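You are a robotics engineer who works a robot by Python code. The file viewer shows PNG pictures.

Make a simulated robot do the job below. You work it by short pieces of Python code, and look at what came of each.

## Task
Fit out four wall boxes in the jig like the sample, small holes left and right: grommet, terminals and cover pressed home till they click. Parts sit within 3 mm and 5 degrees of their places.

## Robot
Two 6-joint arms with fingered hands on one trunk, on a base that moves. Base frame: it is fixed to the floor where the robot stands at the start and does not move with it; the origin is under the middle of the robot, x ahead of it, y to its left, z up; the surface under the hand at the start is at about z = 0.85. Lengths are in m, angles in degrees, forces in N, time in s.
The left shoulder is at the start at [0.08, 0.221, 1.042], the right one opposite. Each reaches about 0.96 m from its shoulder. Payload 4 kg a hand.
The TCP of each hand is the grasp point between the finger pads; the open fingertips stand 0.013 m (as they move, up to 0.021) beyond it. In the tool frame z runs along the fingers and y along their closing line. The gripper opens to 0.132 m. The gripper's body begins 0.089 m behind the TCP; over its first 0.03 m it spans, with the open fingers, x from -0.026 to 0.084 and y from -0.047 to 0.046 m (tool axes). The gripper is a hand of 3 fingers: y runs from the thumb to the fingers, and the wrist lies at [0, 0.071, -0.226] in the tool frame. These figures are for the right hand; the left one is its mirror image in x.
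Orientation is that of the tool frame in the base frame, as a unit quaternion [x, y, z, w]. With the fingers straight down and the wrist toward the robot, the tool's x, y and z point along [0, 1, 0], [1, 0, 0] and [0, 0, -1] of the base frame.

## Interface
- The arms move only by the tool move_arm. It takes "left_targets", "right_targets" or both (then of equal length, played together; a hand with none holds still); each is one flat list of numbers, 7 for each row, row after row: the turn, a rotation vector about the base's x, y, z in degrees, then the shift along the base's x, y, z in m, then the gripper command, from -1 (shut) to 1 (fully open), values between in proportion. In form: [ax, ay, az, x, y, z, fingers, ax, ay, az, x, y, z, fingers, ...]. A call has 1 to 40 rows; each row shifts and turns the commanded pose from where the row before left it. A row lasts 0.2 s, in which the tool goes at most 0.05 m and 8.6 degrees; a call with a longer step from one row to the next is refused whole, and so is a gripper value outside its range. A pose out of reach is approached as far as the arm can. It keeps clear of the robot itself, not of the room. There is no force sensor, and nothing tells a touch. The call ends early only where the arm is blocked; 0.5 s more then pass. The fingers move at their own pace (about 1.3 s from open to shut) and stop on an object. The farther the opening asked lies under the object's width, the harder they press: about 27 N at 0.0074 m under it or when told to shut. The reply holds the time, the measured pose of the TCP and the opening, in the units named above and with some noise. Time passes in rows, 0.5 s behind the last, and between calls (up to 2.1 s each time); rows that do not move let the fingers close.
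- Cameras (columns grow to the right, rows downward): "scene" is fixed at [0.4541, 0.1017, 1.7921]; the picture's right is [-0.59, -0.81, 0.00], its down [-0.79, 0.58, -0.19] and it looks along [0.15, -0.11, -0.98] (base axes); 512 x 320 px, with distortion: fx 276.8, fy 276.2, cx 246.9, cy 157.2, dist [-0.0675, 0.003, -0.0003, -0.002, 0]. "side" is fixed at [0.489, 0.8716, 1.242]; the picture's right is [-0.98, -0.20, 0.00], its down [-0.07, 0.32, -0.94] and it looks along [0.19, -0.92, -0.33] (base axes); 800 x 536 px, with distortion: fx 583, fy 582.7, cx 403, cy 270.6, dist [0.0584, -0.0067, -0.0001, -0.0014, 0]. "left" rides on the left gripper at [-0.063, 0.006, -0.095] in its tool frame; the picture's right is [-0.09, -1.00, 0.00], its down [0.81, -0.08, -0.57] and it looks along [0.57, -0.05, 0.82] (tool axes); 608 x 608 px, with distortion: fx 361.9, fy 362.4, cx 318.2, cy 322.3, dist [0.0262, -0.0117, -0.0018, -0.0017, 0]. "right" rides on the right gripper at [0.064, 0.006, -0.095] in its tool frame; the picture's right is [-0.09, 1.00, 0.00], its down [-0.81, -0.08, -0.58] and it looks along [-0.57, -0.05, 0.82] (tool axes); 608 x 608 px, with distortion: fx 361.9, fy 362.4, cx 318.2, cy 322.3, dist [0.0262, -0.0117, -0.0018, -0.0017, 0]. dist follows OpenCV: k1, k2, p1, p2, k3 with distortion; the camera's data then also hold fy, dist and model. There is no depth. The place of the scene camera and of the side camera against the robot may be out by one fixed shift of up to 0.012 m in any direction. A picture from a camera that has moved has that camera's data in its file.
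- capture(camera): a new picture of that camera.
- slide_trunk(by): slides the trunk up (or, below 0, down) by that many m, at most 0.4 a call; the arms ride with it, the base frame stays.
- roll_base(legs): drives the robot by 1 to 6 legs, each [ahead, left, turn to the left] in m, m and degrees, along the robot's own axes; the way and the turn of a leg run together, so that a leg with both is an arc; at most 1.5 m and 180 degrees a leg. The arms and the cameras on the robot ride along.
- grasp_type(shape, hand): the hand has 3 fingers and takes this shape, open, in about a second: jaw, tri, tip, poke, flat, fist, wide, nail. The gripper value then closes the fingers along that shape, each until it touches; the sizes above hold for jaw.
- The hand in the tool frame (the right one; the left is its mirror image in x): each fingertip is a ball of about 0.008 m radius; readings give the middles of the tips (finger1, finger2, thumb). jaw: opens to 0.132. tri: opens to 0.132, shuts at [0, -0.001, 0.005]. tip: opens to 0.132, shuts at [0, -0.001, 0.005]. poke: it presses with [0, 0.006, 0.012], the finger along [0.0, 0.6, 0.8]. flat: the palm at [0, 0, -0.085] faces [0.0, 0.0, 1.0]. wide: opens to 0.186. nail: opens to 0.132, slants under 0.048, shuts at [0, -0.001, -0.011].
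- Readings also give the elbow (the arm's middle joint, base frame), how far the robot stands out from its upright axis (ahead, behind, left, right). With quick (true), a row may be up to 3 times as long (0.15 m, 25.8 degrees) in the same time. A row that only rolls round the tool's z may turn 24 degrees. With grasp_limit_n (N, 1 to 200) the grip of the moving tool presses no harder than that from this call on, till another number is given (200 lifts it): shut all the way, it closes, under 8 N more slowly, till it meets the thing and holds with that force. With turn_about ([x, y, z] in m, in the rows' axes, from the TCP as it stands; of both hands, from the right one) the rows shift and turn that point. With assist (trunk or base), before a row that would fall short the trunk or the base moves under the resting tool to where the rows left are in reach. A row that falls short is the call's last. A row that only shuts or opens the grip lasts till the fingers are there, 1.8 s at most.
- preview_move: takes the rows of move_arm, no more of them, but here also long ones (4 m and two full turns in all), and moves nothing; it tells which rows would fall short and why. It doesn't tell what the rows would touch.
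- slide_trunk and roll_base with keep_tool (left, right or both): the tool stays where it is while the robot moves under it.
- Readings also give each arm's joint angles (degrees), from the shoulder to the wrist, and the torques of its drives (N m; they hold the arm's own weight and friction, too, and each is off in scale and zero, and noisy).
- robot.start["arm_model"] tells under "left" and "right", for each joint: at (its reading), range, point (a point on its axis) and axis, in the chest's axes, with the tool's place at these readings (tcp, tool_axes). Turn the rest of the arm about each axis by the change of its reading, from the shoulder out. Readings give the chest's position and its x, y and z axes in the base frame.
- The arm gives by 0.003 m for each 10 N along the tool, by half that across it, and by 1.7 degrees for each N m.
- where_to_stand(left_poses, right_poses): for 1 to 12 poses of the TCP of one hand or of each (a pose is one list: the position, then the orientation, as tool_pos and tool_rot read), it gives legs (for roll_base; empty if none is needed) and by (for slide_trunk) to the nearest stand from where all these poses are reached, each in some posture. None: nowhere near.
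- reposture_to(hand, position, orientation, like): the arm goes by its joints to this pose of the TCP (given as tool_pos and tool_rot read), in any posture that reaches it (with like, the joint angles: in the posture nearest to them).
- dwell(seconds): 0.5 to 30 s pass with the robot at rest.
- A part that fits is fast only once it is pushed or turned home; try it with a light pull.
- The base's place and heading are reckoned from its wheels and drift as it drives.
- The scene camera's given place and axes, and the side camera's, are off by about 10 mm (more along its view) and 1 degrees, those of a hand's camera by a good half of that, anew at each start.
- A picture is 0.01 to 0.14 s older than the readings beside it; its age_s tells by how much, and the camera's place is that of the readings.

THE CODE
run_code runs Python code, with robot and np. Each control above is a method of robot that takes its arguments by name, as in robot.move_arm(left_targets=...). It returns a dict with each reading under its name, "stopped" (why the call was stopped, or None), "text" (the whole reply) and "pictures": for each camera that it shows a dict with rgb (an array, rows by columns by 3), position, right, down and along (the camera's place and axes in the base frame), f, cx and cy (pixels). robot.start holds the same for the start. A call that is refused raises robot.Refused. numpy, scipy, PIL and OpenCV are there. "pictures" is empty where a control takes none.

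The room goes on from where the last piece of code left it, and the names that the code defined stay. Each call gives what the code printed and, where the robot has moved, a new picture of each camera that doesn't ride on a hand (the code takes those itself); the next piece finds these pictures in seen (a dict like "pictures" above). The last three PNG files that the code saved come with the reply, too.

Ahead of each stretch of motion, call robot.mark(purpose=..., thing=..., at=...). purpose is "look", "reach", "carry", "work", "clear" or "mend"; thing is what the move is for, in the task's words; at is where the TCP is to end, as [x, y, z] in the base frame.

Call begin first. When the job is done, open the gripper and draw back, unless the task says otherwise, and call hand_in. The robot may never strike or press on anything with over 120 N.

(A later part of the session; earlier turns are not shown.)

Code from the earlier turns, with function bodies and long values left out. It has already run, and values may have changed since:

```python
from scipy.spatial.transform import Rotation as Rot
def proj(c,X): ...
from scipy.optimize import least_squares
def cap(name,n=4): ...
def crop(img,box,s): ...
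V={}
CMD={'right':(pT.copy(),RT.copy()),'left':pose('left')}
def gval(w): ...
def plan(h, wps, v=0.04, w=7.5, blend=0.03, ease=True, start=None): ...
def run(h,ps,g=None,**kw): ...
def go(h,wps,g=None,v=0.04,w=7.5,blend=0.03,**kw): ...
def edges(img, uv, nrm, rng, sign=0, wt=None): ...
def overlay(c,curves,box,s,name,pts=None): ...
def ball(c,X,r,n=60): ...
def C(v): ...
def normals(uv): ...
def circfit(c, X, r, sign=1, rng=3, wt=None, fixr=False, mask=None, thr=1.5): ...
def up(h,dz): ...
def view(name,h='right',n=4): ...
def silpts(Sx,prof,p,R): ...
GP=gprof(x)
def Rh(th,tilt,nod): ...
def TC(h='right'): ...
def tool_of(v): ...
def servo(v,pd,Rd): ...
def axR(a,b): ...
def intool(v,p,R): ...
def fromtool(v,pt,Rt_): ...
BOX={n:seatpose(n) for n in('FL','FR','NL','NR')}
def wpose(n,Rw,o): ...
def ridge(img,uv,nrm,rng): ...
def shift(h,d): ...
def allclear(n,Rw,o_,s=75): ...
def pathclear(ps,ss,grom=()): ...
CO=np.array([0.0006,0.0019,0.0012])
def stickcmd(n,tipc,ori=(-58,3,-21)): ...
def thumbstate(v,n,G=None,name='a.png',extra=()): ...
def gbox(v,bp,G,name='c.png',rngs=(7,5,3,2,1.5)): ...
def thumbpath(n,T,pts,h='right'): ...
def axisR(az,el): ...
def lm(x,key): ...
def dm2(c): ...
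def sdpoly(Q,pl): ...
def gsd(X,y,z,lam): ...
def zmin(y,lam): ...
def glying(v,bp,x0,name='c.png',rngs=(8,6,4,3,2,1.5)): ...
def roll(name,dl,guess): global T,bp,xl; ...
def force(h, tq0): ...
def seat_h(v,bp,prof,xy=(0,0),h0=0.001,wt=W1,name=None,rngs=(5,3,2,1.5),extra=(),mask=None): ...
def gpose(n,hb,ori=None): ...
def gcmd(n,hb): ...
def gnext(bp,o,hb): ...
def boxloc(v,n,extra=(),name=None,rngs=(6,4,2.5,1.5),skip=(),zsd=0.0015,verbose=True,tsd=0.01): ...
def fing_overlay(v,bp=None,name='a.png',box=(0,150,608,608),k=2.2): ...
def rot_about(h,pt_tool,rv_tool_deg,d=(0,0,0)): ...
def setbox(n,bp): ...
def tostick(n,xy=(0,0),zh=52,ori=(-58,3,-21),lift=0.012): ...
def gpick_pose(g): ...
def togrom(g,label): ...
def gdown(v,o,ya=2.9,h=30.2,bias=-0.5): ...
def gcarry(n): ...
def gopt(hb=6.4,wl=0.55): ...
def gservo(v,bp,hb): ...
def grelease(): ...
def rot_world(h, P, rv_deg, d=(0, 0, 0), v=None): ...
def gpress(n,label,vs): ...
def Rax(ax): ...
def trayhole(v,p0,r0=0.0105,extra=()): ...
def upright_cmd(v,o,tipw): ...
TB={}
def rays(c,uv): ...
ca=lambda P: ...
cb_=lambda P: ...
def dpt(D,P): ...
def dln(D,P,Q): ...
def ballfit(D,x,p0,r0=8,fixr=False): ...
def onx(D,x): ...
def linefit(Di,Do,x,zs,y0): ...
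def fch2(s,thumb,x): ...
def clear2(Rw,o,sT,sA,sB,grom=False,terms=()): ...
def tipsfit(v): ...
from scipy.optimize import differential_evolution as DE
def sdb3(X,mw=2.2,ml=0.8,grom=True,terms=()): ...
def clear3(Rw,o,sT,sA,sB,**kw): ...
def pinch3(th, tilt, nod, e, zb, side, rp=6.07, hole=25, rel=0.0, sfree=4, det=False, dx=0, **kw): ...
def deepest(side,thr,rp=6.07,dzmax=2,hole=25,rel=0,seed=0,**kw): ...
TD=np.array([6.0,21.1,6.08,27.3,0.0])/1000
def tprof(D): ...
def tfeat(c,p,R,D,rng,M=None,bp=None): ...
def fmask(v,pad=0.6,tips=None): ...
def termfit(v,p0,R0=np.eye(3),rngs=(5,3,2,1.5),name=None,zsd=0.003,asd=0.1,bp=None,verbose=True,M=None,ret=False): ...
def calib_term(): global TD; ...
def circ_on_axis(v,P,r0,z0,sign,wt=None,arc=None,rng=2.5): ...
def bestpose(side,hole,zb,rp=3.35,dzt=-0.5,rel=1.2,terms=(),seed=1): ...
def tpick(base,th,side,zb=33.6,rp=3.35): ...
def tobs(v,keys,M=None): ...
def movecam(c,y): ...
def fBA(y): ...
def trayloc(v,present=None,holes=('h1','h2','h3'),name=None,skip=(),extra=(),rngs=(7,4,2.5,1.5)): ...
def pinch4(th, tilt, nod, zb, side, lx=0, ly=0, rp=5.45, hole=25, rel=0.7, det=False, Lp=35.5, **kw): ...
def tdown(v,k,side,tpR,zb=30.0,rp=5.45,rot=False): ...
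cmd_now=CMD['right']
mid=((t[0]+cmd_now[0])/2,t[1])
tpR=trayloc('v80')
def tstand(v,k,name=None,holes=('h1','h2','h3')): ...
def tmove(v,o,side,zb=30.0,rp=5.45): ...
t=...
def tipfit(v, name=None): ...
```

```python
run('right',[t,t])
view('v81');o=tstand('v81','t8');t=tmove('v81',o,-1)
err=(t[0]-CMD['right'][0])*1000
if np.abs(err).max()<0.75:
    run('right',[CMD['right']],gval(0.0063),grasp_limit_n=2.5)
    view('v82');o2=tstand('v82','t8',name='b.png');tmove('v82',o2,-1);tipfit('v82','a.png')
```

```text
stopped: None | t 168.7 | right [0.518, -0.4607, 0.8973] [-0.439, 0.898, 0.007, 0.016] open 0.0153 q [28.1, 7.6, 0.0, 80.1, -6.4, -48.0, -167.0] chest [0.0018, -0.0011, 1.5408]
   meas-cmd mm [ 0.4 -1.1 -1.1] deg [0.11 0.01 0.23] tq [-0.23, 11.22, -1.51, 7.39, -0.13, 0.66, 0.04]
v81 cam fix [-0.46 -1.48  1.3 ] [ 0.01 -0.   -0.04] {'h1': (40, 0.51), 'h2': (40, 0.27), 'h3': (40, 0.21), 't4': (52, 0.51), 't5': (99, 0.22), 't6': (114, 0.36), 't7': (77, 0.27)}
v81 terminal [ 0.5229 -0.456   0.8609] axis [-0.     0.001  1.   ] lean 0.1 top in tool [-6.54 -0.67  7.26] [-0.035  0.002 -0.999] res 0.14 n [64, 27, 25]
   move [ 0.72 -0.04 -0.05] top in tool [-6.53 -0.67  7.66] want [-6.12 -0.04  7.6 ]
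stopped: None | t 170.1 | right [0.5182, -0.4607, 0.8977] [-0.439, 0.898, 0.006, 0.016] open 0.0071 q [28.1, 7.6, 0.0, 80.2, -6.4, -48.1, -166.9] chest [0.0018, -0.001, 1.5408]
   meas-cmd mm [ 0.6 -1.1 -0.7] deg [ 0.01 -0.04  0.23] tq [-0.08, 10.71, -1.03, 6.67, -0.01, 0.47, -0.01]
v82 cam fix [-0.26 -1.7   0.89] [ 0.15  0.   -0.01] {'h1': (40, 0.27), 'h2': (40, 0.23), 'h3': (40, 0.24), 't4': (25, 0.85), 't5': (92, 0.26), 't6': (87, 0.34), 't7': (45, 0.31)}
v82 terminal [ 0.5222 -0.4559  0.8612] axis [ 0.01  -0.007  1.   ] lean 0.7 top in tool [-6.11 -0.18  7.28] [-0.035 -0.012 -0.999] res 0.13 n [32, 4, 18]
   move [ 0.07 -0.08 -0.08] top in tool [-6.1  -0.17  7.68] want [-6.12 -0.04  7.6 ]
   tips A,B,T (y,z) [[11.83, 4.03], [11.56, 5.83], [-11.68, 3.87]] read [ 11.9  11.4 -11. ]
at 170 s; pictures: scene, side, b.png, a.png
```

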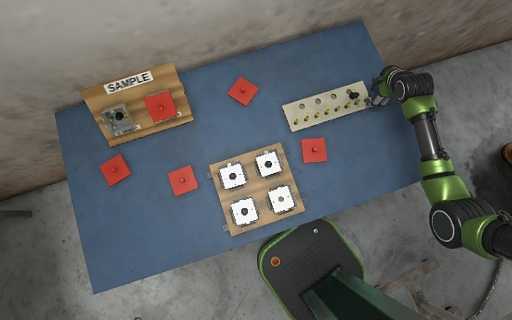

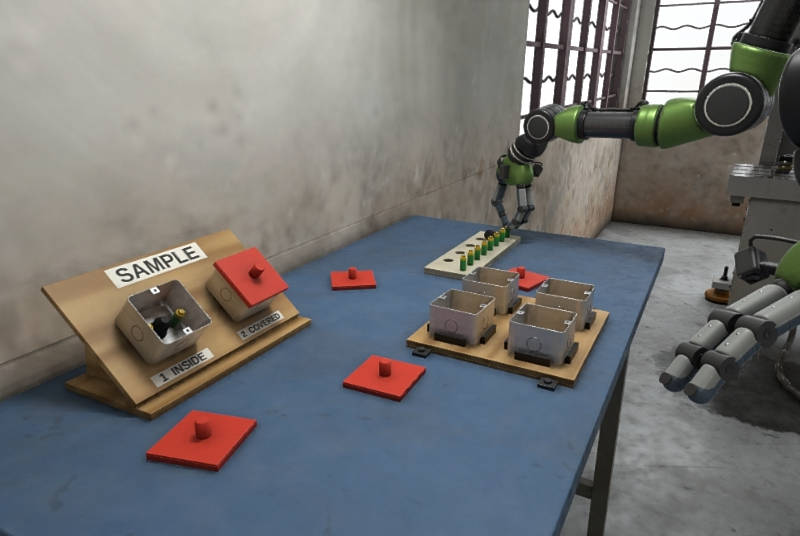

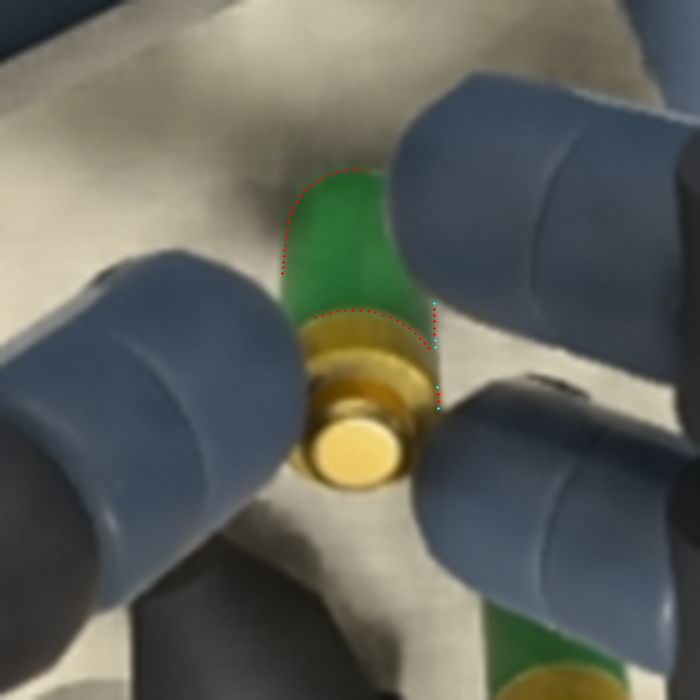

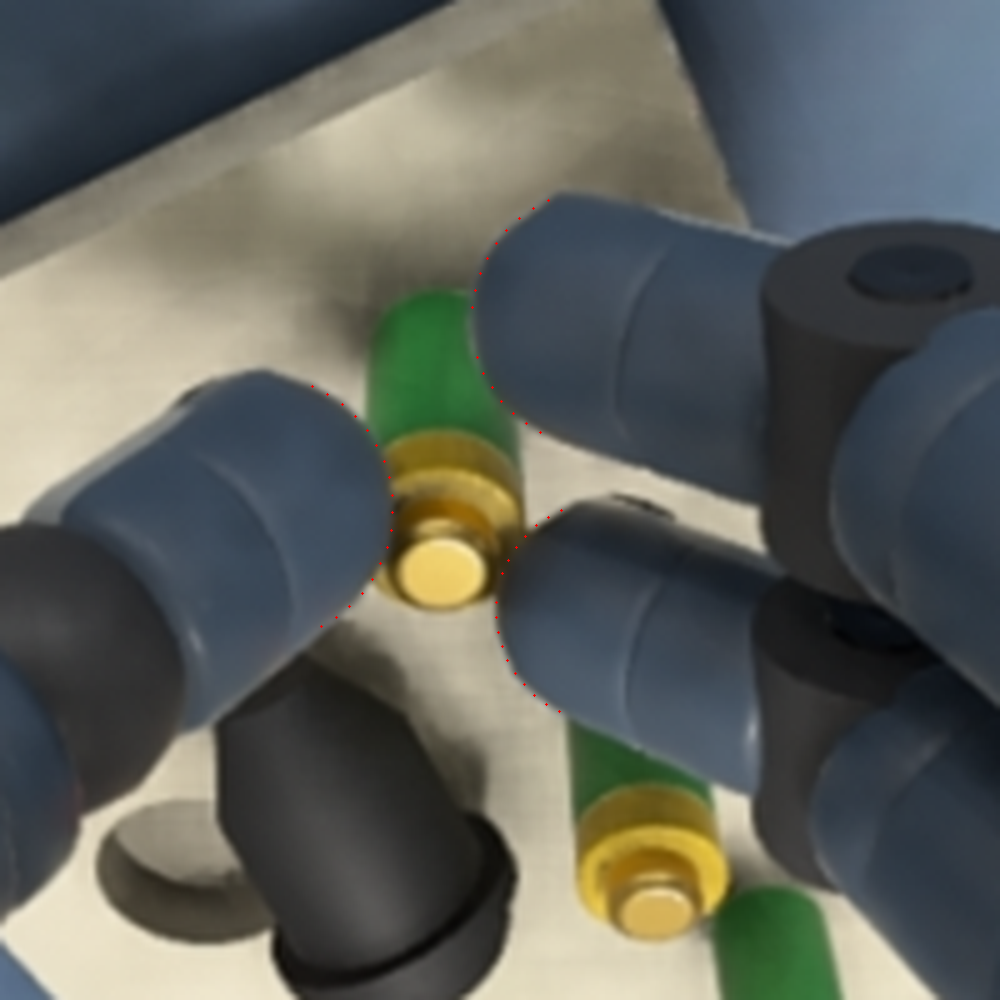

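```python
TH=intool('v82',*o2)
def screwpix(v,o):
    r=circfit(C(v),o[0]+o[1][:,2]*0.0307,0.00283,-1,2.5,thr=3);return r[0].round(2),round(r[1]*1000,2),round(r[2],2)
print(screwpix('v82',o2))
robot.mark(purpose='carry',thing='first terminal',at=list(map(float,BOX['FR'][0]+BOX['FR'][1]@[0.002,0.018,0.043])))
run('right',[up('right',0.0015),up('right',0.0035)])
view('v83');o=termfit('v83',*fromtool('v83',*TH),zsd=1e-5,name='a.png',asd=0.05);print(screwpix('v83',o));tipfit('v83')
```

```text
(array([317.95, 313.96]), np.float64(2.89), 0.15)
stopped: None | t 171.1 | right [0.5192, -0.4587, 0.9009] [-0.439, 0.898, 0.007, 0.016] open 0.0074 q [28.1, 7.5, 0.0, 80.8, -6.3, -48.6, -167.0] chest [0.0018, -0.0011, 1.5408]
   meas-cmd mm [ 1.6  0.9 -1. ] deg [0.11 0.01 0.23] tq [-0.16, 11.27, -1.0, 7.2, 0.03, 0.5, 0.0]
v83 terminal [ 0.522  -0.4563  0.8639] axis [-0.002  0.021  1.   ] lean 1.2 top in tool [-5.95 -0.13  7.28] [-0.051  0.015 -0.999] res 0.12 n [30, 4, 17]
(array([318.43, 313.55]), np.float64(2.88), 0.12)
   tips A,B,T (y,z) [[11.21, 4.05], [11.12, 5.7], [-11.14, 3.36]] read [ 11.   11.4 -10.7]
at 171 s; pictures: scene, side, a.png
```

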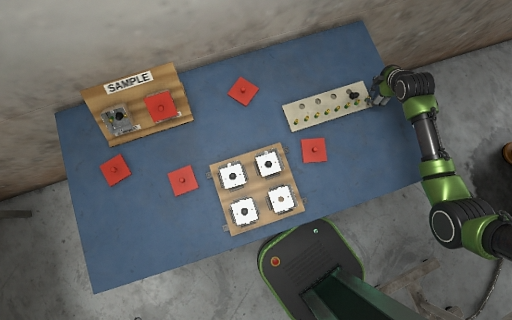

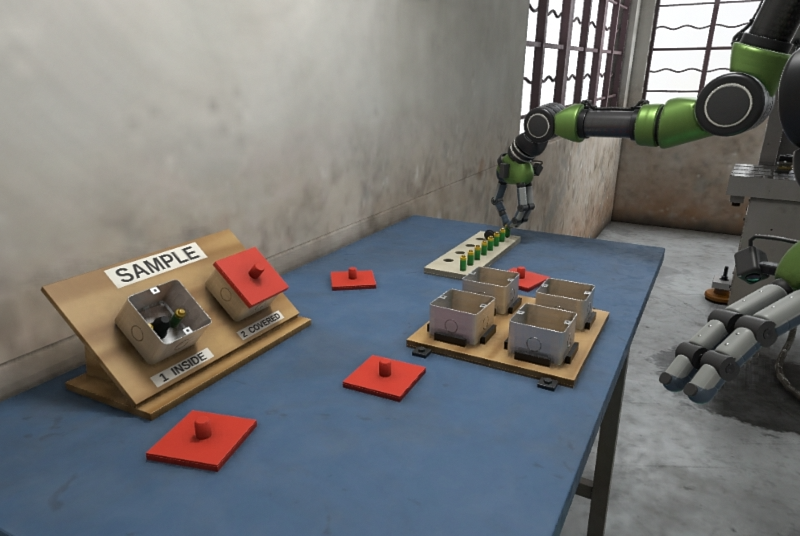

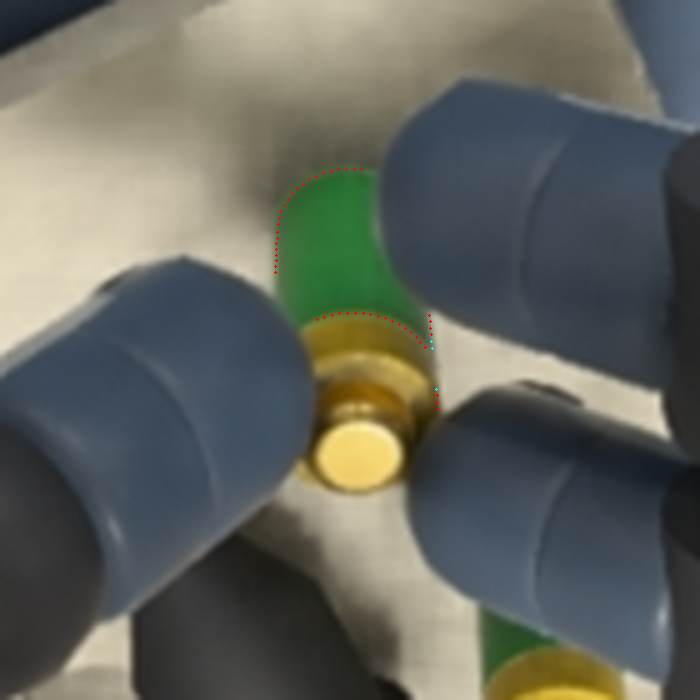

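```python
TH=intool('v83',*o)
last=robot.dwell(seconds=3)
view('v84');o=termfit('v84',*fromtool('v84',*TH),zsd=1e-5,name='a.png',asd=0.05);print(screwpix('v84',o));tipfit('v84')
```

```text
v84 terminal [ 0.5202 -0.4556  0.8641] axis [ 0.021 -0.039  0.999] lean 2.6 top in tool [-4.46  0.49  7.24] [-0.017 -0.04  -0.999] res 0.19 n [33, 2, 23]
(array([318.62, 309.12]), np.float64(2.83), 0.15)
   tips A,B,T (y,z) [[11.66, 4.11], [11.43, 5.97], [-12.08, 3.56]] read [ 11.   11.4 -12.6]
at 174 s; pictures: scene, side, a.png
```

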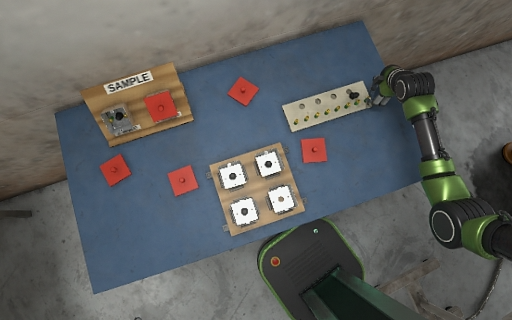

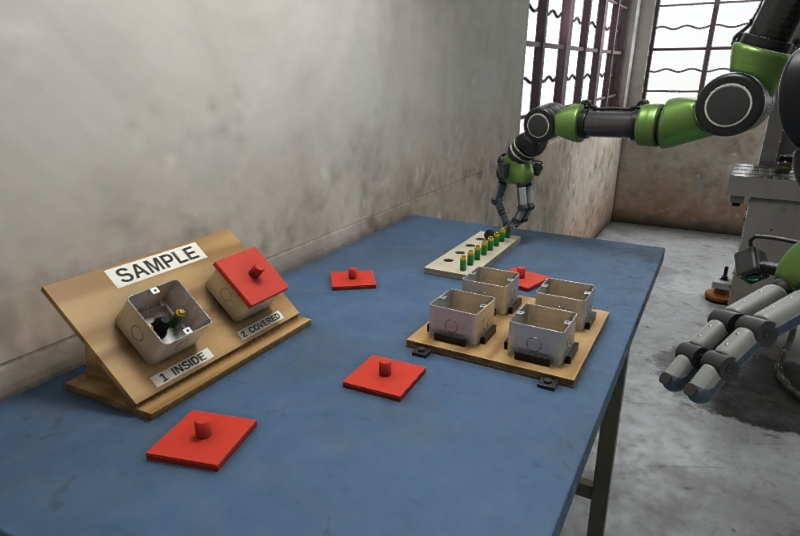

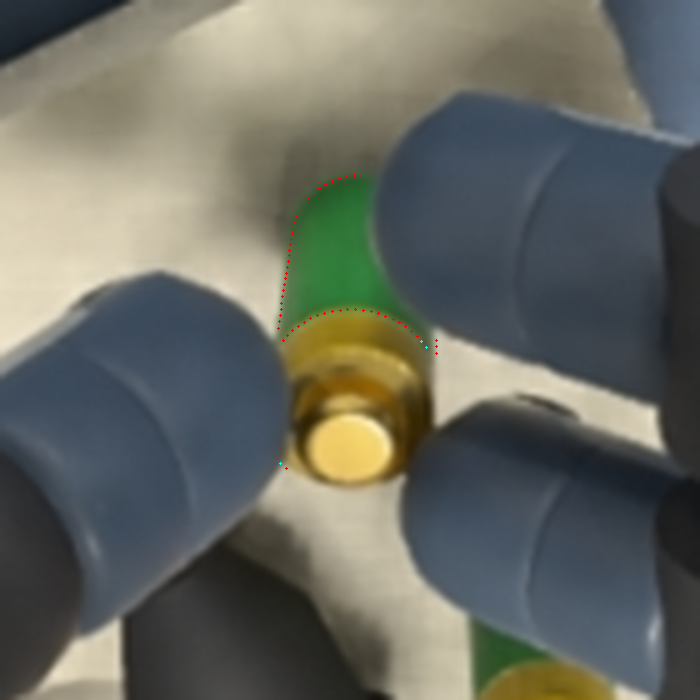

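```python
TORI={-1:(19.5,-2.0,-1.3),1:(-19.5,2.0,-1.3)}
RP=5.6;ZB=26.1
o=tstand('v81','t8');tp,tR=tool_of('v81');th=np.degrees(np.arctan2(-tR[1,1],-tR[0,1]))
pd,Rd=tpick(o[0]+o[1][:,2]*0.027-[0,0,0.027],th,-1,ZB,RP);t=servo('v81',pd,Rd)
robot.mark(purpose='mend',thing='first terminal',at=list(map(float,t[0])))
ps=[CMD['right']]+plan('right',[t],v=0.004,w=1)
run('right',ps,gval(0.017))
view('v85');o=tstand('v85','t8',name='a.png');t=tmove('v85',o,-1,ZB,RP);tipfit('v85')
```

```text
v81 cam fix [-0.46 -1.48  1.3 ] [ 0.01 -0.   -0.04] {'h1': (40, 0.51), 'h2': (40, 0.27), 'h3': (40, 0.21), 't4': (52, 0.51), 't5': (99, 0.22), 't6': (114, 0.36), 't7': (77, 0.27)}
v81 terminal [ 0.5229 -0.456   0.8609] axis [-0.     0.001  1.   ] lean 0.1 top in tool [-6.54 -0.67  7.26] [-0.035  0.002 -0.999] res 0.14 n [64, 27, 25]
stopped: None | t 175.7 | right [0.5201, -0.4607, 0.8926] [-0.439, 0.898, 0.016, 0.01] open 0.0166 q [28.2, 8.6, 0.0, 78.5, -6.2, -48.4, -167.1] chest [0.0021, -0.0012, 1.5408]
   meas-cmd mm [ 1.7 -1.  -1.9] deg [-0.07  0.12  0.21] tq [-0.16, 11.62, -1.8, 6.82, 0.0, 0.56, -0.02]
v85 cam fix [-0.28 -1.53  0.34] [0.12 0.21 0.03] {'h1': (40, 0.35), 'h2': (40, 0.26), 'h3': (40, 0.14), 't4': (39, 0.65), 't5': (102, 0.27), 't6': (116, 0.26), 't7': (83, 0.28)}
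v85 terminal [ 0.522  -0.4551  0.8619] axis [-0.004  0.003  1.   ] lean 0.3 top in tool [-6.39  1.91  2.7 ] [-0.035  0.024 -0.999] res 0.20 n [69, 19, 24]
   move [-1.44  1.25  0.66] top in tool [-6.38  1.9   3.1 ] want [-6.25 -0.03  3.72]
   tips A,B,T (y,z) [[16.81, 4.3], [16.38, 5.72], [-17.97, 4.44]] read [ 17.1  15.5 -17.9]
at 176 s; pictures: scene, side, a.png
```

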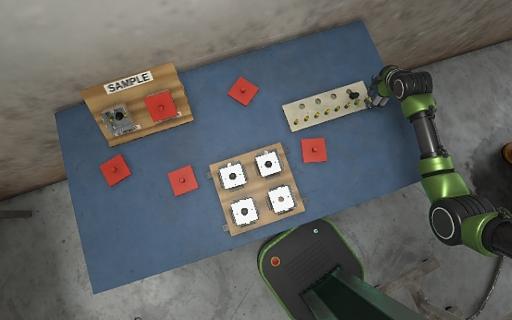

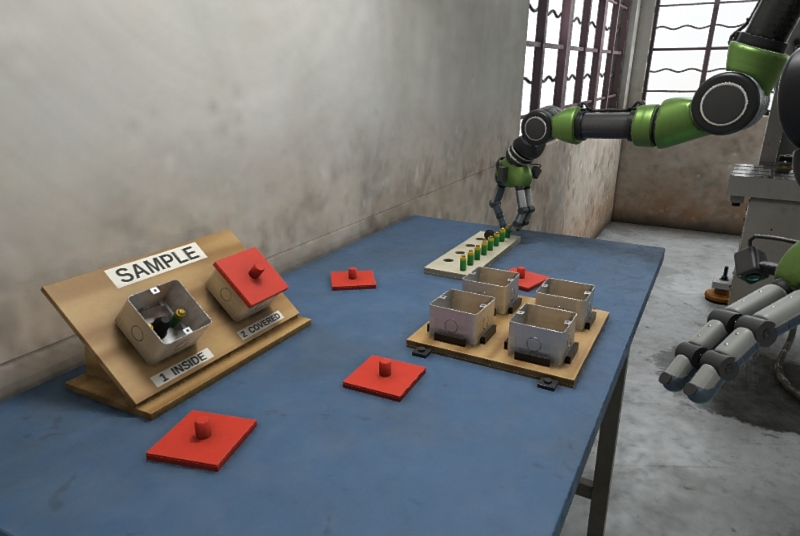

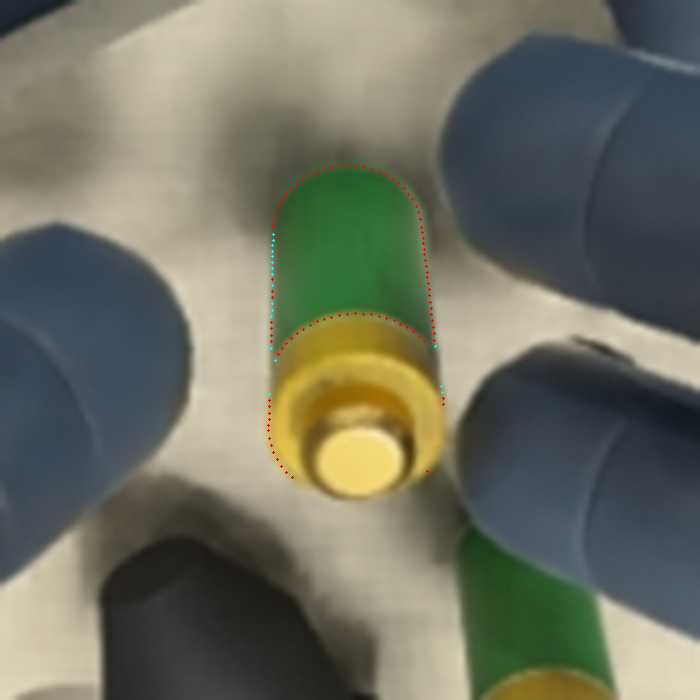

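```python
def termfit(v,p0,R0=np.eye(3),rngs=(5,3,2,1.5),name=None,zsd=0.003,asd=0.1,bp=None,verbose=True,M=None,ret=False,along=None):
    c=C(v);x=np.zeros(5);pz=lambda y:(p0+y[:3],axR(*y[3:])@R0);M=fmask(v) if M is None else M;pr=tprof(TD);zd=np.array([0,0,1.]) if along is None else along
    t=np.linspace(0,2*np.pi,36,endpoint=False);ST=np.c_[0.00285*np.cos(t),0.00285*np.sin(t),0*t+0.0307]
    for it,rng in enumerate(rngs):
        p,R=pz(x);A,E,kd=tfeat(c,p,R,TD,rng,M,bp);z=(silpts(A,pr,p,R)-p)@R[:,2];w=np.where((kd==2)|(z<0.0003),1,np.where(z>0.027,0.5,0.25))
        uv=proj(c,p+ST@R.T);nn=normals(uv);E2,s2=edges(c['rgb'],uv,nn,min(rng,2),-1);iu=uv.round().astype(int);ok=(s2>4)&(M[iu[:,1],iu[:,0]]==0)&(it>=1)
        if ok.sum()<20: ok[:]=False
        def f(y):
            p,R=pz(y);r2=np.sum((proj(c,p+ST@R.T)-E2)*nn,1)[ok]
            return np.r_[np.sum((proj(c,silpts(A,pr,p,R))-E)*A[:,5:7],1)*w,r2-(np.mean(r2) if len(r2) else 0),y[:3]@zd/zsd*0.5,y[3:]/asd*0.5]
        rr=least_squares(f,x,loss='cauchy',f_scale=0.4 if rng<3 else 1,x_scale=[1e-3]*3+[.03]*2);x=rr.x
    p,R=pz(x);tp,tR=tool_of(v)
    if verbose: print(v,'terminal',p,'axis',R[:,2].round(3),'lean %.1f'%np.degrees(np.arccos(R[2,2])),'top in tool',(tR.T@(p+R[:,2]*0.027-tp)*1000).round(2),(tR.T@R[:,2]).round(3),'res %.2f n'%np.median(np.abs(rr.fun)),[int(((kd==0)&(w==1)).sum()),int((w==0.25).sum()),int((kd==2).sum()),int(ok.sum())])
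    if name:
        uv=proj(c,silpts(A,pr,p,R));m=proj(c,p+R@[0,0,.018])[0].astype(int);res=np.abs(rr.fun[:len(A)]/w)
        overlay(c,[(uv[res<.7],'red'),(uv[res>=.7],'cyan'),(proj(c,p+ST@R.T)[ok],'blue')],np.r_[m-60,m+60],5,name)
    return (p,R,A,E) if ret else (p,R)
o=tstand('v85','t8');t=tmove('v85',o,-1,ZB-0.2,RP)
run('right',[t,t])
view('v86');o=tstand('v86','t8');t=tmove('v86',o,-1,ZB,RP)
err=(t[0]-CMD['right'][0])*1000
if np.abs(err).max()<0.9:
    run('right',[CMD['right']],gval(0.0063),grasp_limit_n=2.5)
    view('v87');o2=tstand('v87','t8',name='b.png');tmove('v87',o2,-1,ZB,RP);tipfit('v87')
```

```text
v85 cam fix [-0.28 -1.53  0.34] [0.12 0.21 0.03] {'h1': (40, 0.35), 'h2': (40, 0.26), 'h3': (40, 0.14), 't4': (39, 0.65), 't5': (102, 0.27), 't6': (116, 0.26), 't7': (83, 0.28)}
v85 terminal [ 0.5219 -0.4551  0.8619] axis [-0.002  0.005  1.   ] lean 0.3 top in tool [-6.42  1.92  3.1 ] [-0.038  0.024 -0.999] res 0.10 n [28, 51, 24, 36]
   move [-1.42  1.3   0.46] top in tool [-6.42  1.92  3.1 ] want [-6.26 -0.03  3.52]
stopped: None | t 176.3 | right [0.5193, -0.4584, 0.8936] [-0.439, 0.898, 0.016, 0.01] open 0.0166 q [28.1, 8.2, 0.0, 79.1, -6.2, -48.7, -167.0] chest [0.0019, -0.0011, 1.5408]
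   meas-cmd mm [ 2.3  0.  -1.3] deg [-0.07  0.12  0.21] tq [0.0, 10.34, -0.77, 7.69, -0.04, 0.43, 0.03]
v86 cam fix [ 0.3 -1.   0.1] [ 0. -0.  0.] {'h1': (40, 0.39), 'h2': (40, 0.25), 'h3': (40, 0.16), 't4': (53, 0.52), 't5': (101, 0.23), 't6': (116, 0.31), 't7': (89, 0.33)}
v86 terminal [ 0.5209 -0.4554  0.8621] axis [-0.001  0.004  1.   ] lean 0.3 top in tool [-6.19 -0.48  4.08] [-0.037  0.026 -0.999] res 0.08 n [28, 52, 24, 36]
   move [ 0.32 -0.31 -0.38] top in tool [-6.19 -0.48  4.08] want [-6.25 -0.03  3.72]
stopped: None | t 177.1 | right [0.5194, -0.4584, 0.8938] [-0.439, 0.898, 0.016, 0.01] open 0.008 q [28.1, 8.2, 0.0, 79.1, -6.2, -48.8, -167.0] chest [0.0019, -0.0011, 1.5408]
   meas-cmd mm [ 2.4  0.  -1.1] deg [-0.07  0.12  0.21] tq [0.27, 11.42, -1.35, 7.08, 0.0, 0.53, -0.01]
v87 cam fix [ 0.3  -0.89  0.16] [ 0.01 -0.01  0.  ] {'h1': (40, 0.41), 'h2': (40, 0.32), 'h3': (40, 0.23), 't4': (31, 0.62), 't5': (101, 0.3), 't6': (105, 0.31), 't7': (66, 0.3)}
v87 terminal [ 0.5208 -0.4555  0.862 ] axis [-0.006  0.029  1.   ] lean 1.7 top in tool [-6.43  0.21  4.3 ] [-0.053  0.045 -0.998] res 0.10 n [16, 15, 18, 36]
   move [-0.08  0.31 -0.57] top in tool [-6.43  0.21  4.3 ] want [-6.25 -0.03  3.72]
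   tips A,B,T (y,z) [[11.44, 3.66], [12.05, 5.7], [-12.59, 3.93]] read [ 10.6  12.  -11.8]
at 177 s; pictures: scene, side, b.png
```

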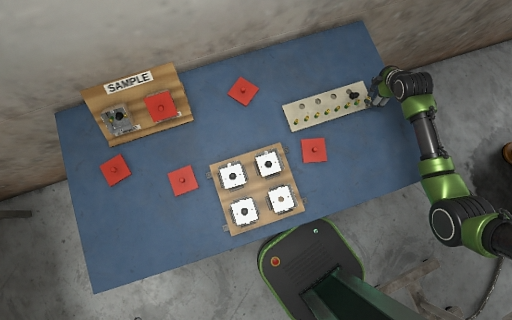

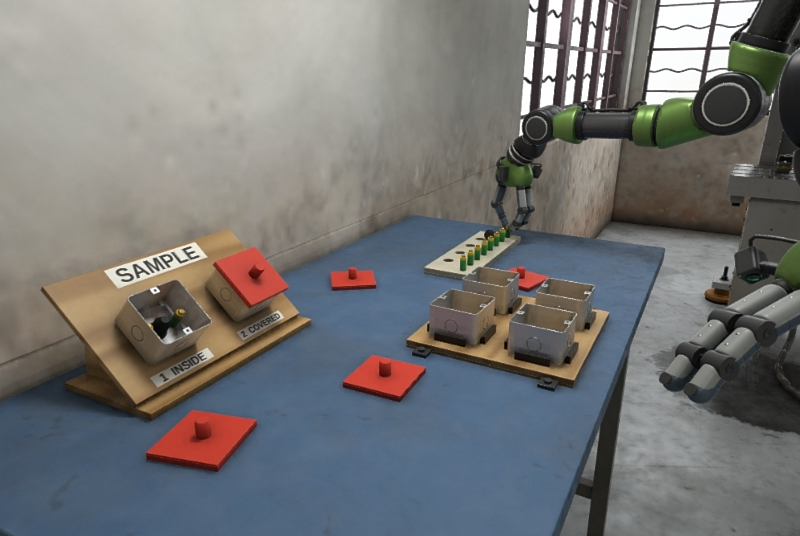

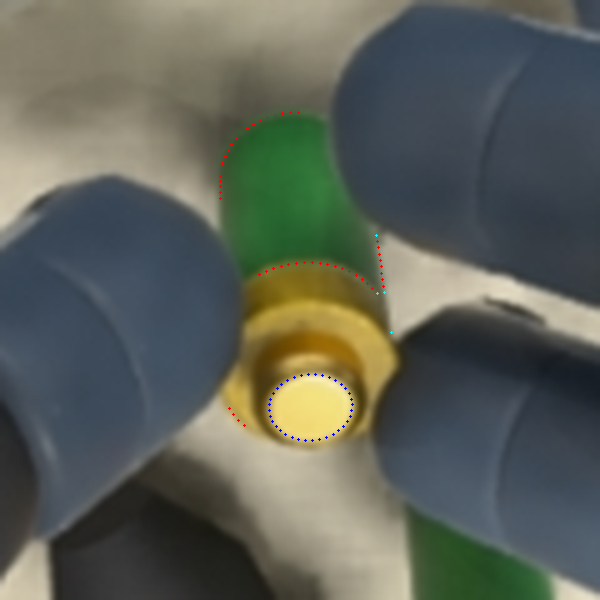

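```python
TH=intool('v87',*o2)
def inhand(v,name=None,bp=None):
    # the head's height in the tool is only known by its slip, so hold the depth and report the picture shift too
    global TH
    o=termfit(v,*fromtool(v,*TH),zsd=1e-5,name=name,asd=0.05,bp=bp);TH=intool(v,*o);print('   screw',screwpix(v,o));return o
print(screwpix('v87',o2))
robot.mark(purpose='carry',thing='first terminal',at=list(map(float,BOX['FR'][0]+BOX['FR'][1]@[0.002,0.018,0.043])))
run('right',[up('right',0.0015),up('right',0.003)])
view('v88');o=inhand('v88');tipfit('v88')
last=robot.dwell(seconds=3)
view('v89');o=inhand('v89','a.png');tipfit('v89')
```

```text
(array([318.79, 320.17]), np.float64(2.91), 0.13)
stopped: None | t 177.8 | right [0.5185, -0.4597, 0.8952] [-0.439, 0.898, 0.016, 0.01] open 0.0079 q [28.2, 8.1, 0.0, 79.6, -6.1, -49.1, -167.1] chest [0.0019, -0.0011, 1.5408]
   meas-cmd mm [ 1.5 -1.3 -2.7] deg [-0.07  0.12  0.21] tq [0.13, 10.82, -1.12, 7.68, 0.09, 0.47, -0.06]
v88 terminal [ 0.5204 -0.4566  0.8642] axis [-0.014  0.041  0.999] lean 2.5 top in tool [-6.45  0.48  4.31] [-0.056  0.055 -0.997] res 0.11 n [16, 13, 18, 34]
   screw (array([319.72, 320.16]), np.float64(2.89), 0.14)
   tips A,B,T (y,z) [[11.11, 3.58], [12.09, 5.75], [-12.13, 3.91]] read [ 10.6  12.  -11.8]
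v89 terminal [ 0.5203 -0.4566  0.8643] axis [-0.012  0.04   0.999] lean 2.4 top in tool [-6.44  0.49  4.31] [-0.056  0.053 -0.997] res 0.10 n [16, 15, 18, 34]
   screw (array([319.72, 320.15]), np.float64(2.89), 0.15)
   tips A,B,T (y,z) [[11.1, 3.61], [12.1, 5.73], [-12.11, 3.99]] read [ 10.6  12.  -11.8]
at 181 s; pictures: scene, side, a.png
```

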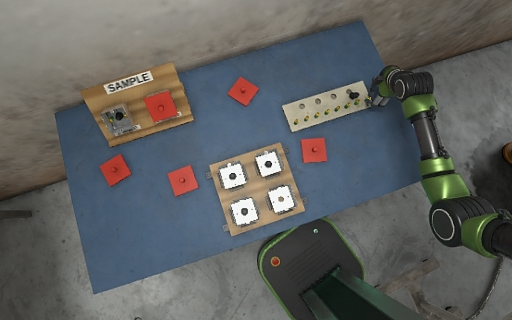

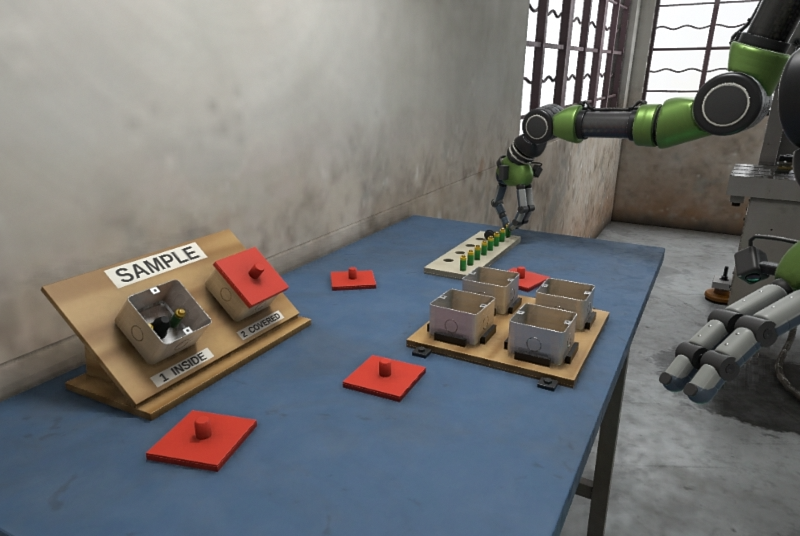

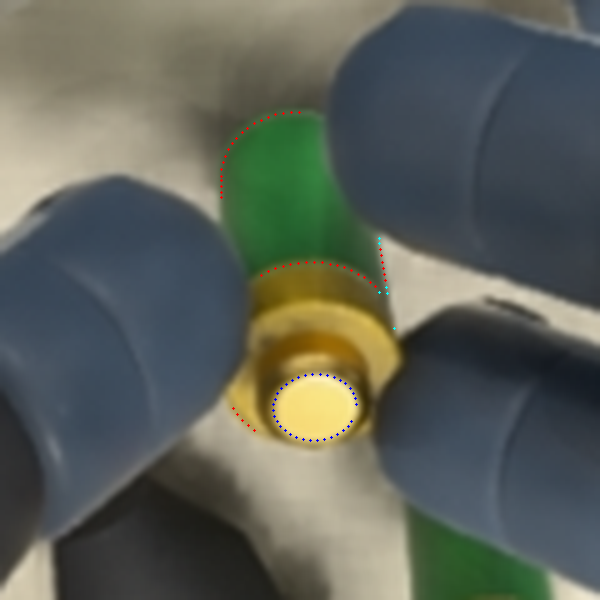

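```python
n='FL';side=-1;hole=25
def tplan(hb=10.5,lean=(0,-1.5),terms=(),verbose=True):
    # hand pose in box axes for the terminal as it is held, its shoulder hb over the floor
    axb=np.array([np.tan(np.radians(lean[0])),np.tan(np.radians(lean[1]*np.sign(hole))),1]);axb/=np.linalg.norm(axb);at=TH[1][:,2];best=[]
    for th in np.arange(12,30,0.5)*-side:
        R0=Rh(th,0,0);a=R0@at;rv=np.cross(a,axb);R=Rot.from_rotvec(rv/np.linalg.norm(rv)*np.arcsin(np.linalg.norm(rv))).as_matrix()@R0
        o_=np.array([0,hole,hb-6])-R@(TH[0]*1000-6*at)
        cl=np.array([clear3(R,o_,*s,terms=terms) for s in (((12.3,11.2,12.1) if side<0 else (12.3,12.1,11.2)),(14.2,13.2,13.2))]);best.append((cl.min(),th,R,o_,cl))
    b=max(best,key=lambda b:b[0])
    if verbose: print('   hb',hb,'lean',lean,'th',b[1],b[3].round(1),b[4].round(1).tolist())
    return b[2],b[3]
for hb in (13,12,11,10):
    for ly in (0,-1.5,-3): tplan(hb,(0,ly))
Rw,o_=tplan(11.5,(0,-1.5));pd,Rd=wpose(n,Rw,o_)
run('right',[up('right',z) for z in (0.003,0.008,0.016)])
view('v90');o=inhand('v90','a.png')
```

```text
hb 13 lean (0, 0) th 20.0 [ 2.9 19.  43.9] [[-0.2, 2.0, 0.0], [-1.0, 2.2, 0.4]]
   hb 13 lean (0, -1.5) th 22.5 [ 3.2 18.1 43.7] [[-0.0, 1.4, 1.5], [-0.9, 1.5, 1.9]]
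   hb 13 lean (0, -3) th 25.0 [ 3.5 17.3 43.6] [[0.1, 0.8, 2.9], [-0.7, 0.9, 2.9]]
   hb 12 lean (0, 0) th 20.5 [ 3.  19.  42.9] [[-0.9, 1.0, 0.2], [-1.6, 1.2, 0.5]]
   hb 12 lean (0, -1.5) th 23.0 [ 3.3 18.2 42.7] [[-0.7, 0.4, 1.6], [-1.4, 0.5, 2.0]]
   hb 12 lean (0, -3) th 25.0 [ 3.5 17.3 42.6] [[-0.4, -0.2, 2.7], [-1.2, -0.1, 2.2]]
   hb 11 lean (0, 0) th 20.5 [ 3.  19.  41.9] [[-1.3, -0.0, 0.2], [-2.1, 0.2, 0.5]]
   hb 11 lean (0, -1.5) th 23.0 [ 3.3 18.2 41.7] [[-1.2, -0.6, 1.6], [-1.9, -0.5, 1.5]]
   hb 11 lean (0, -3) th 25.0 [ 3.5 17.3 41.6] [[-0.9, -1.2, 2.1], [-1.7, -1.1, 1.5]]
   hb 10 lean (0, 0) th 21.0 [ 3.1 19.  40.9] [[-2.0, -1.0, 0.3], [-2.7, -0.8, 0.7]]
   hb 10 lean (0, -1.5) th 23.5 [ 3.3 18.2 40.7] [[-1.8, -1.6, 1.5], [-2.5, -1.5, 0.9]]
   hb 10 lean (0, -3) th 25.5 [ 3.5 17.4 40.6] [[-1.5, -2.2, 1.5], [-2.3, -2.1, 1.0]]
   hb 11.5 lean (0, -1.5) th 23.0 [ 3.3 18.2 42.2] [[-1.0, -0.1, 1.6], [-1.7, -0.0, 1.9]]
stopped: None | t 181.8 | right [0.5187, -0.4593, 0.913] [-0.439, 0.898, 0.016, 0.01] open 0.0079 q [28.0, 7.8, 0.0, 82.7, -6.0, -51.9, -167.4] chest [0.0017, -0.001, 1.5408]
   meas-cmd mm [ 1.7 -0.9 -0.9] deg [-0.07  0.12  0.21] tq [-0.82, 11.23, -1.34, 7.78, 0.0, 0.54, 0.03]
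v90 terminal [ 0.5221 -0.4547  0.8802] axis [-0.01   0.036  0.999] lean 2.1 top in tool [-6.48  0.47  4.31] [-0.055  0.051 -0.997] res 0.12 n [16, 14, 18, 34]
   screw (array([319.7 , 320.35]), np.float64(2.93), 0.11)
at 182 s; pictures: scene, side, a.png
```

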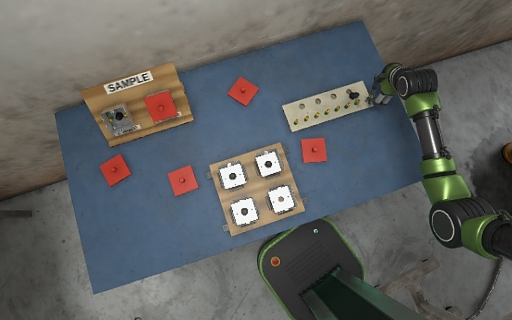

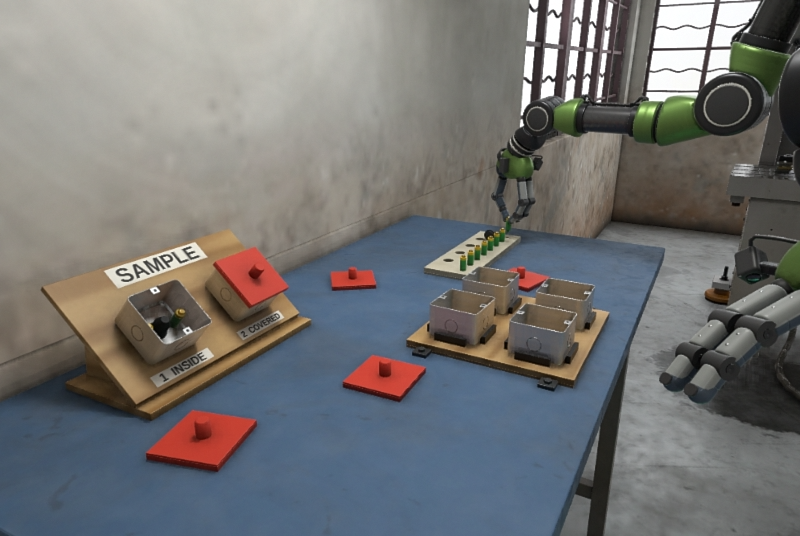

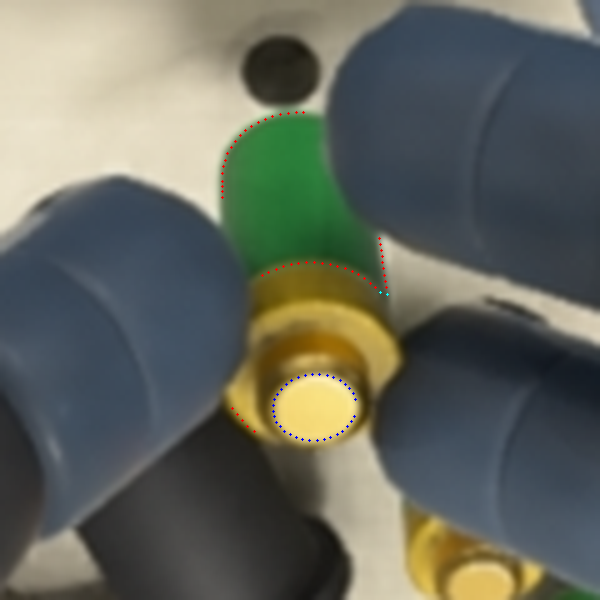

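```python
for hb in (13,12,11):
    for ln in ((-1,-2),(-2,-2),(-3,-2),(-2,-1)): tplan(hb,ln)
LEAN=(-2,-1.5)
Rw,o_=tplan(12,LEAN);pd,Rd=wpose(n,Rw,o_)
hov=(pd+CO+[0,0,0.052],Rd);p0=CMD['right'][0]
a=(np.r_[p0[:2],0.955],CMD['right'][1]);b=(np.r_[p0[:2]+(hov[0]-p0)[:2]*0.15,hov[0][2]+0.008],CMD['right'][1]);c_=(hov[0]+[0,-0.02,0.008],Rd)
robot.mark(purpose='carry',thing='first terminal',at=list(map(float,pd)))
go('right',[a,b,c_,hov],v=0.04,blend=0.02)
view('v91');o=inhand('v91');bp=boxloc('v91',n,[(GP,*BOX[n]),(tprof(TD),*o)],'a.png')
S_=cap('side',24);cD=C('D');m=proj(cD,o[0])[0].astype(int);crop(S_['rgb'],np.r_[m-[22,28],m+[22,16]],22).save('b.png');print(proj(cD,np.array([o[0]+[0,0,z] for z in (-0.006,0,0.022,0.027)])),m)
```

```text
hb 13 lean (-1, -2) th 21.5 [ 2.5 17.7 43.7] [[0.9, 1.1, 1.6], [0.1, 1.2, 1.7]]
   hb 13 lean (-2, -2) th 21.0 [ 1.8 17.7 43.8] [[1.1, 1.0, 1.2], [0.5, 0.6, 0.7]]
   hb 13 lean (-3, -2) th 22.5 [ 1.3 17.8 43.8] [[0.6, 1.0, 0.3], [-0.1, 0.2, -0.1]]
   hb 13 lean (-2, -1) th 19.5 [ 1.6 18.3 43.9] [[0.9, 1.2, 0.6], [0.3, 0.4, 0.8]]
   hb 12 lean (-1, -2) th 22.0 [ 2.5 17.8 42.7] [[0.3, 0.1, 1.5], [-0.4, 0.2, 1.0]]
   hb 12 lean (-2, -2) th 21.5 [ 1.8 17.7 42.8] [[0.7, 0.0, 0.5], [0.1, 0.0, 0.0]]
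   hb 12 lean (-3, -2) th 23.5 [ 1.4 17.8 42.8] [[0.0, 0.0, -0.4], [-0.7, -0.0, -0.8]]
   hb 12 lean (-2, -1) th 20.0 [ 1.7 18.3 42.9] [[0.5, 0.5, 0.5], [-0.1, -0.2, 0.0]]
   hb 11 lean (-1, -2) th 22.0 [ 2.5 17.8 41.7] [[-0.2, -0.9, 0.8], [-0.9, -0.8, 0.3]]
   hb 11 lean (-2, -2) th 22.5 [ 1.9 17.8 41.8] [[-0.2, -0.9, -0.1], [-0.8, -0.8, -0.6]]
   hb 11 lean (-3, -2) th 24.5 [ 1.5 17.9 41.8] [[-0.7, -1.0, -1.0], [-1.3, -1.0, -1.5]]
   hb 11 lean (-2, -1) th 20.5 [ 1.7 18.3 41.9] [[-0.1, -0.5, -0.2], [-0.7, -0.7, -0.7]]
   hb 12 lean (-2, -1.5) th 21.0 [ 1.8 18.  42.8] [[0.5, 0.2, 0.5], [-0.1, 0.0, 0.0]]
ik err 0.0000 min [ -35.    2.   69.  -20.  -65. -168.] max [  28.   23.   98.   -6.  -56. -141.]
stopped: None | t 186.4 | right [0.5796, 0.0949, 0.9592] [0.722, -0.691, -0.025, -0.02] open 0.0078 q [-34.5, 22.5, 0.0, 69.7, -20.5, -57.4, -141.0] chest [0.0021, 0.0018, 1.5409]
   meas-cmd mm [ 1.2 -0.5  0.8] deg [-0.19 -0.18 -0.01] tq [0.13, 14.84, -1.27, 7.35, -0.16, 0.36, 0.0]
v91 terminal [0.5801 0.1    0.9268] axis [-0.048 -0.016  0.999] lean 2.9 top in tool [-6.45  0.34  4.32] [-0.053  0.057 -0.997] res 0.09 n [17, 6, 19, 31]
   screw (array([319.2 , 319.97]), np.float64(2.93), 0.14)
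v91 FL box shift [ 1.15 -0.31  1.02] yaw 0.04 tilt [-0.05  0.1 ] {'hL': (20, 0.18), 'hR': (20, 0.07), 'lF': (16, 0.17), 'lN': (16, 0.13), 'rim': (47, 0.0)}
[[454.9279 299.6177]
 [455.0762 295.7218]
 [455.6275 281.2795]
 [455.7545 277.9619]] [455 295]
at 186 s; pictures: scene, side, a.png, b.png
```

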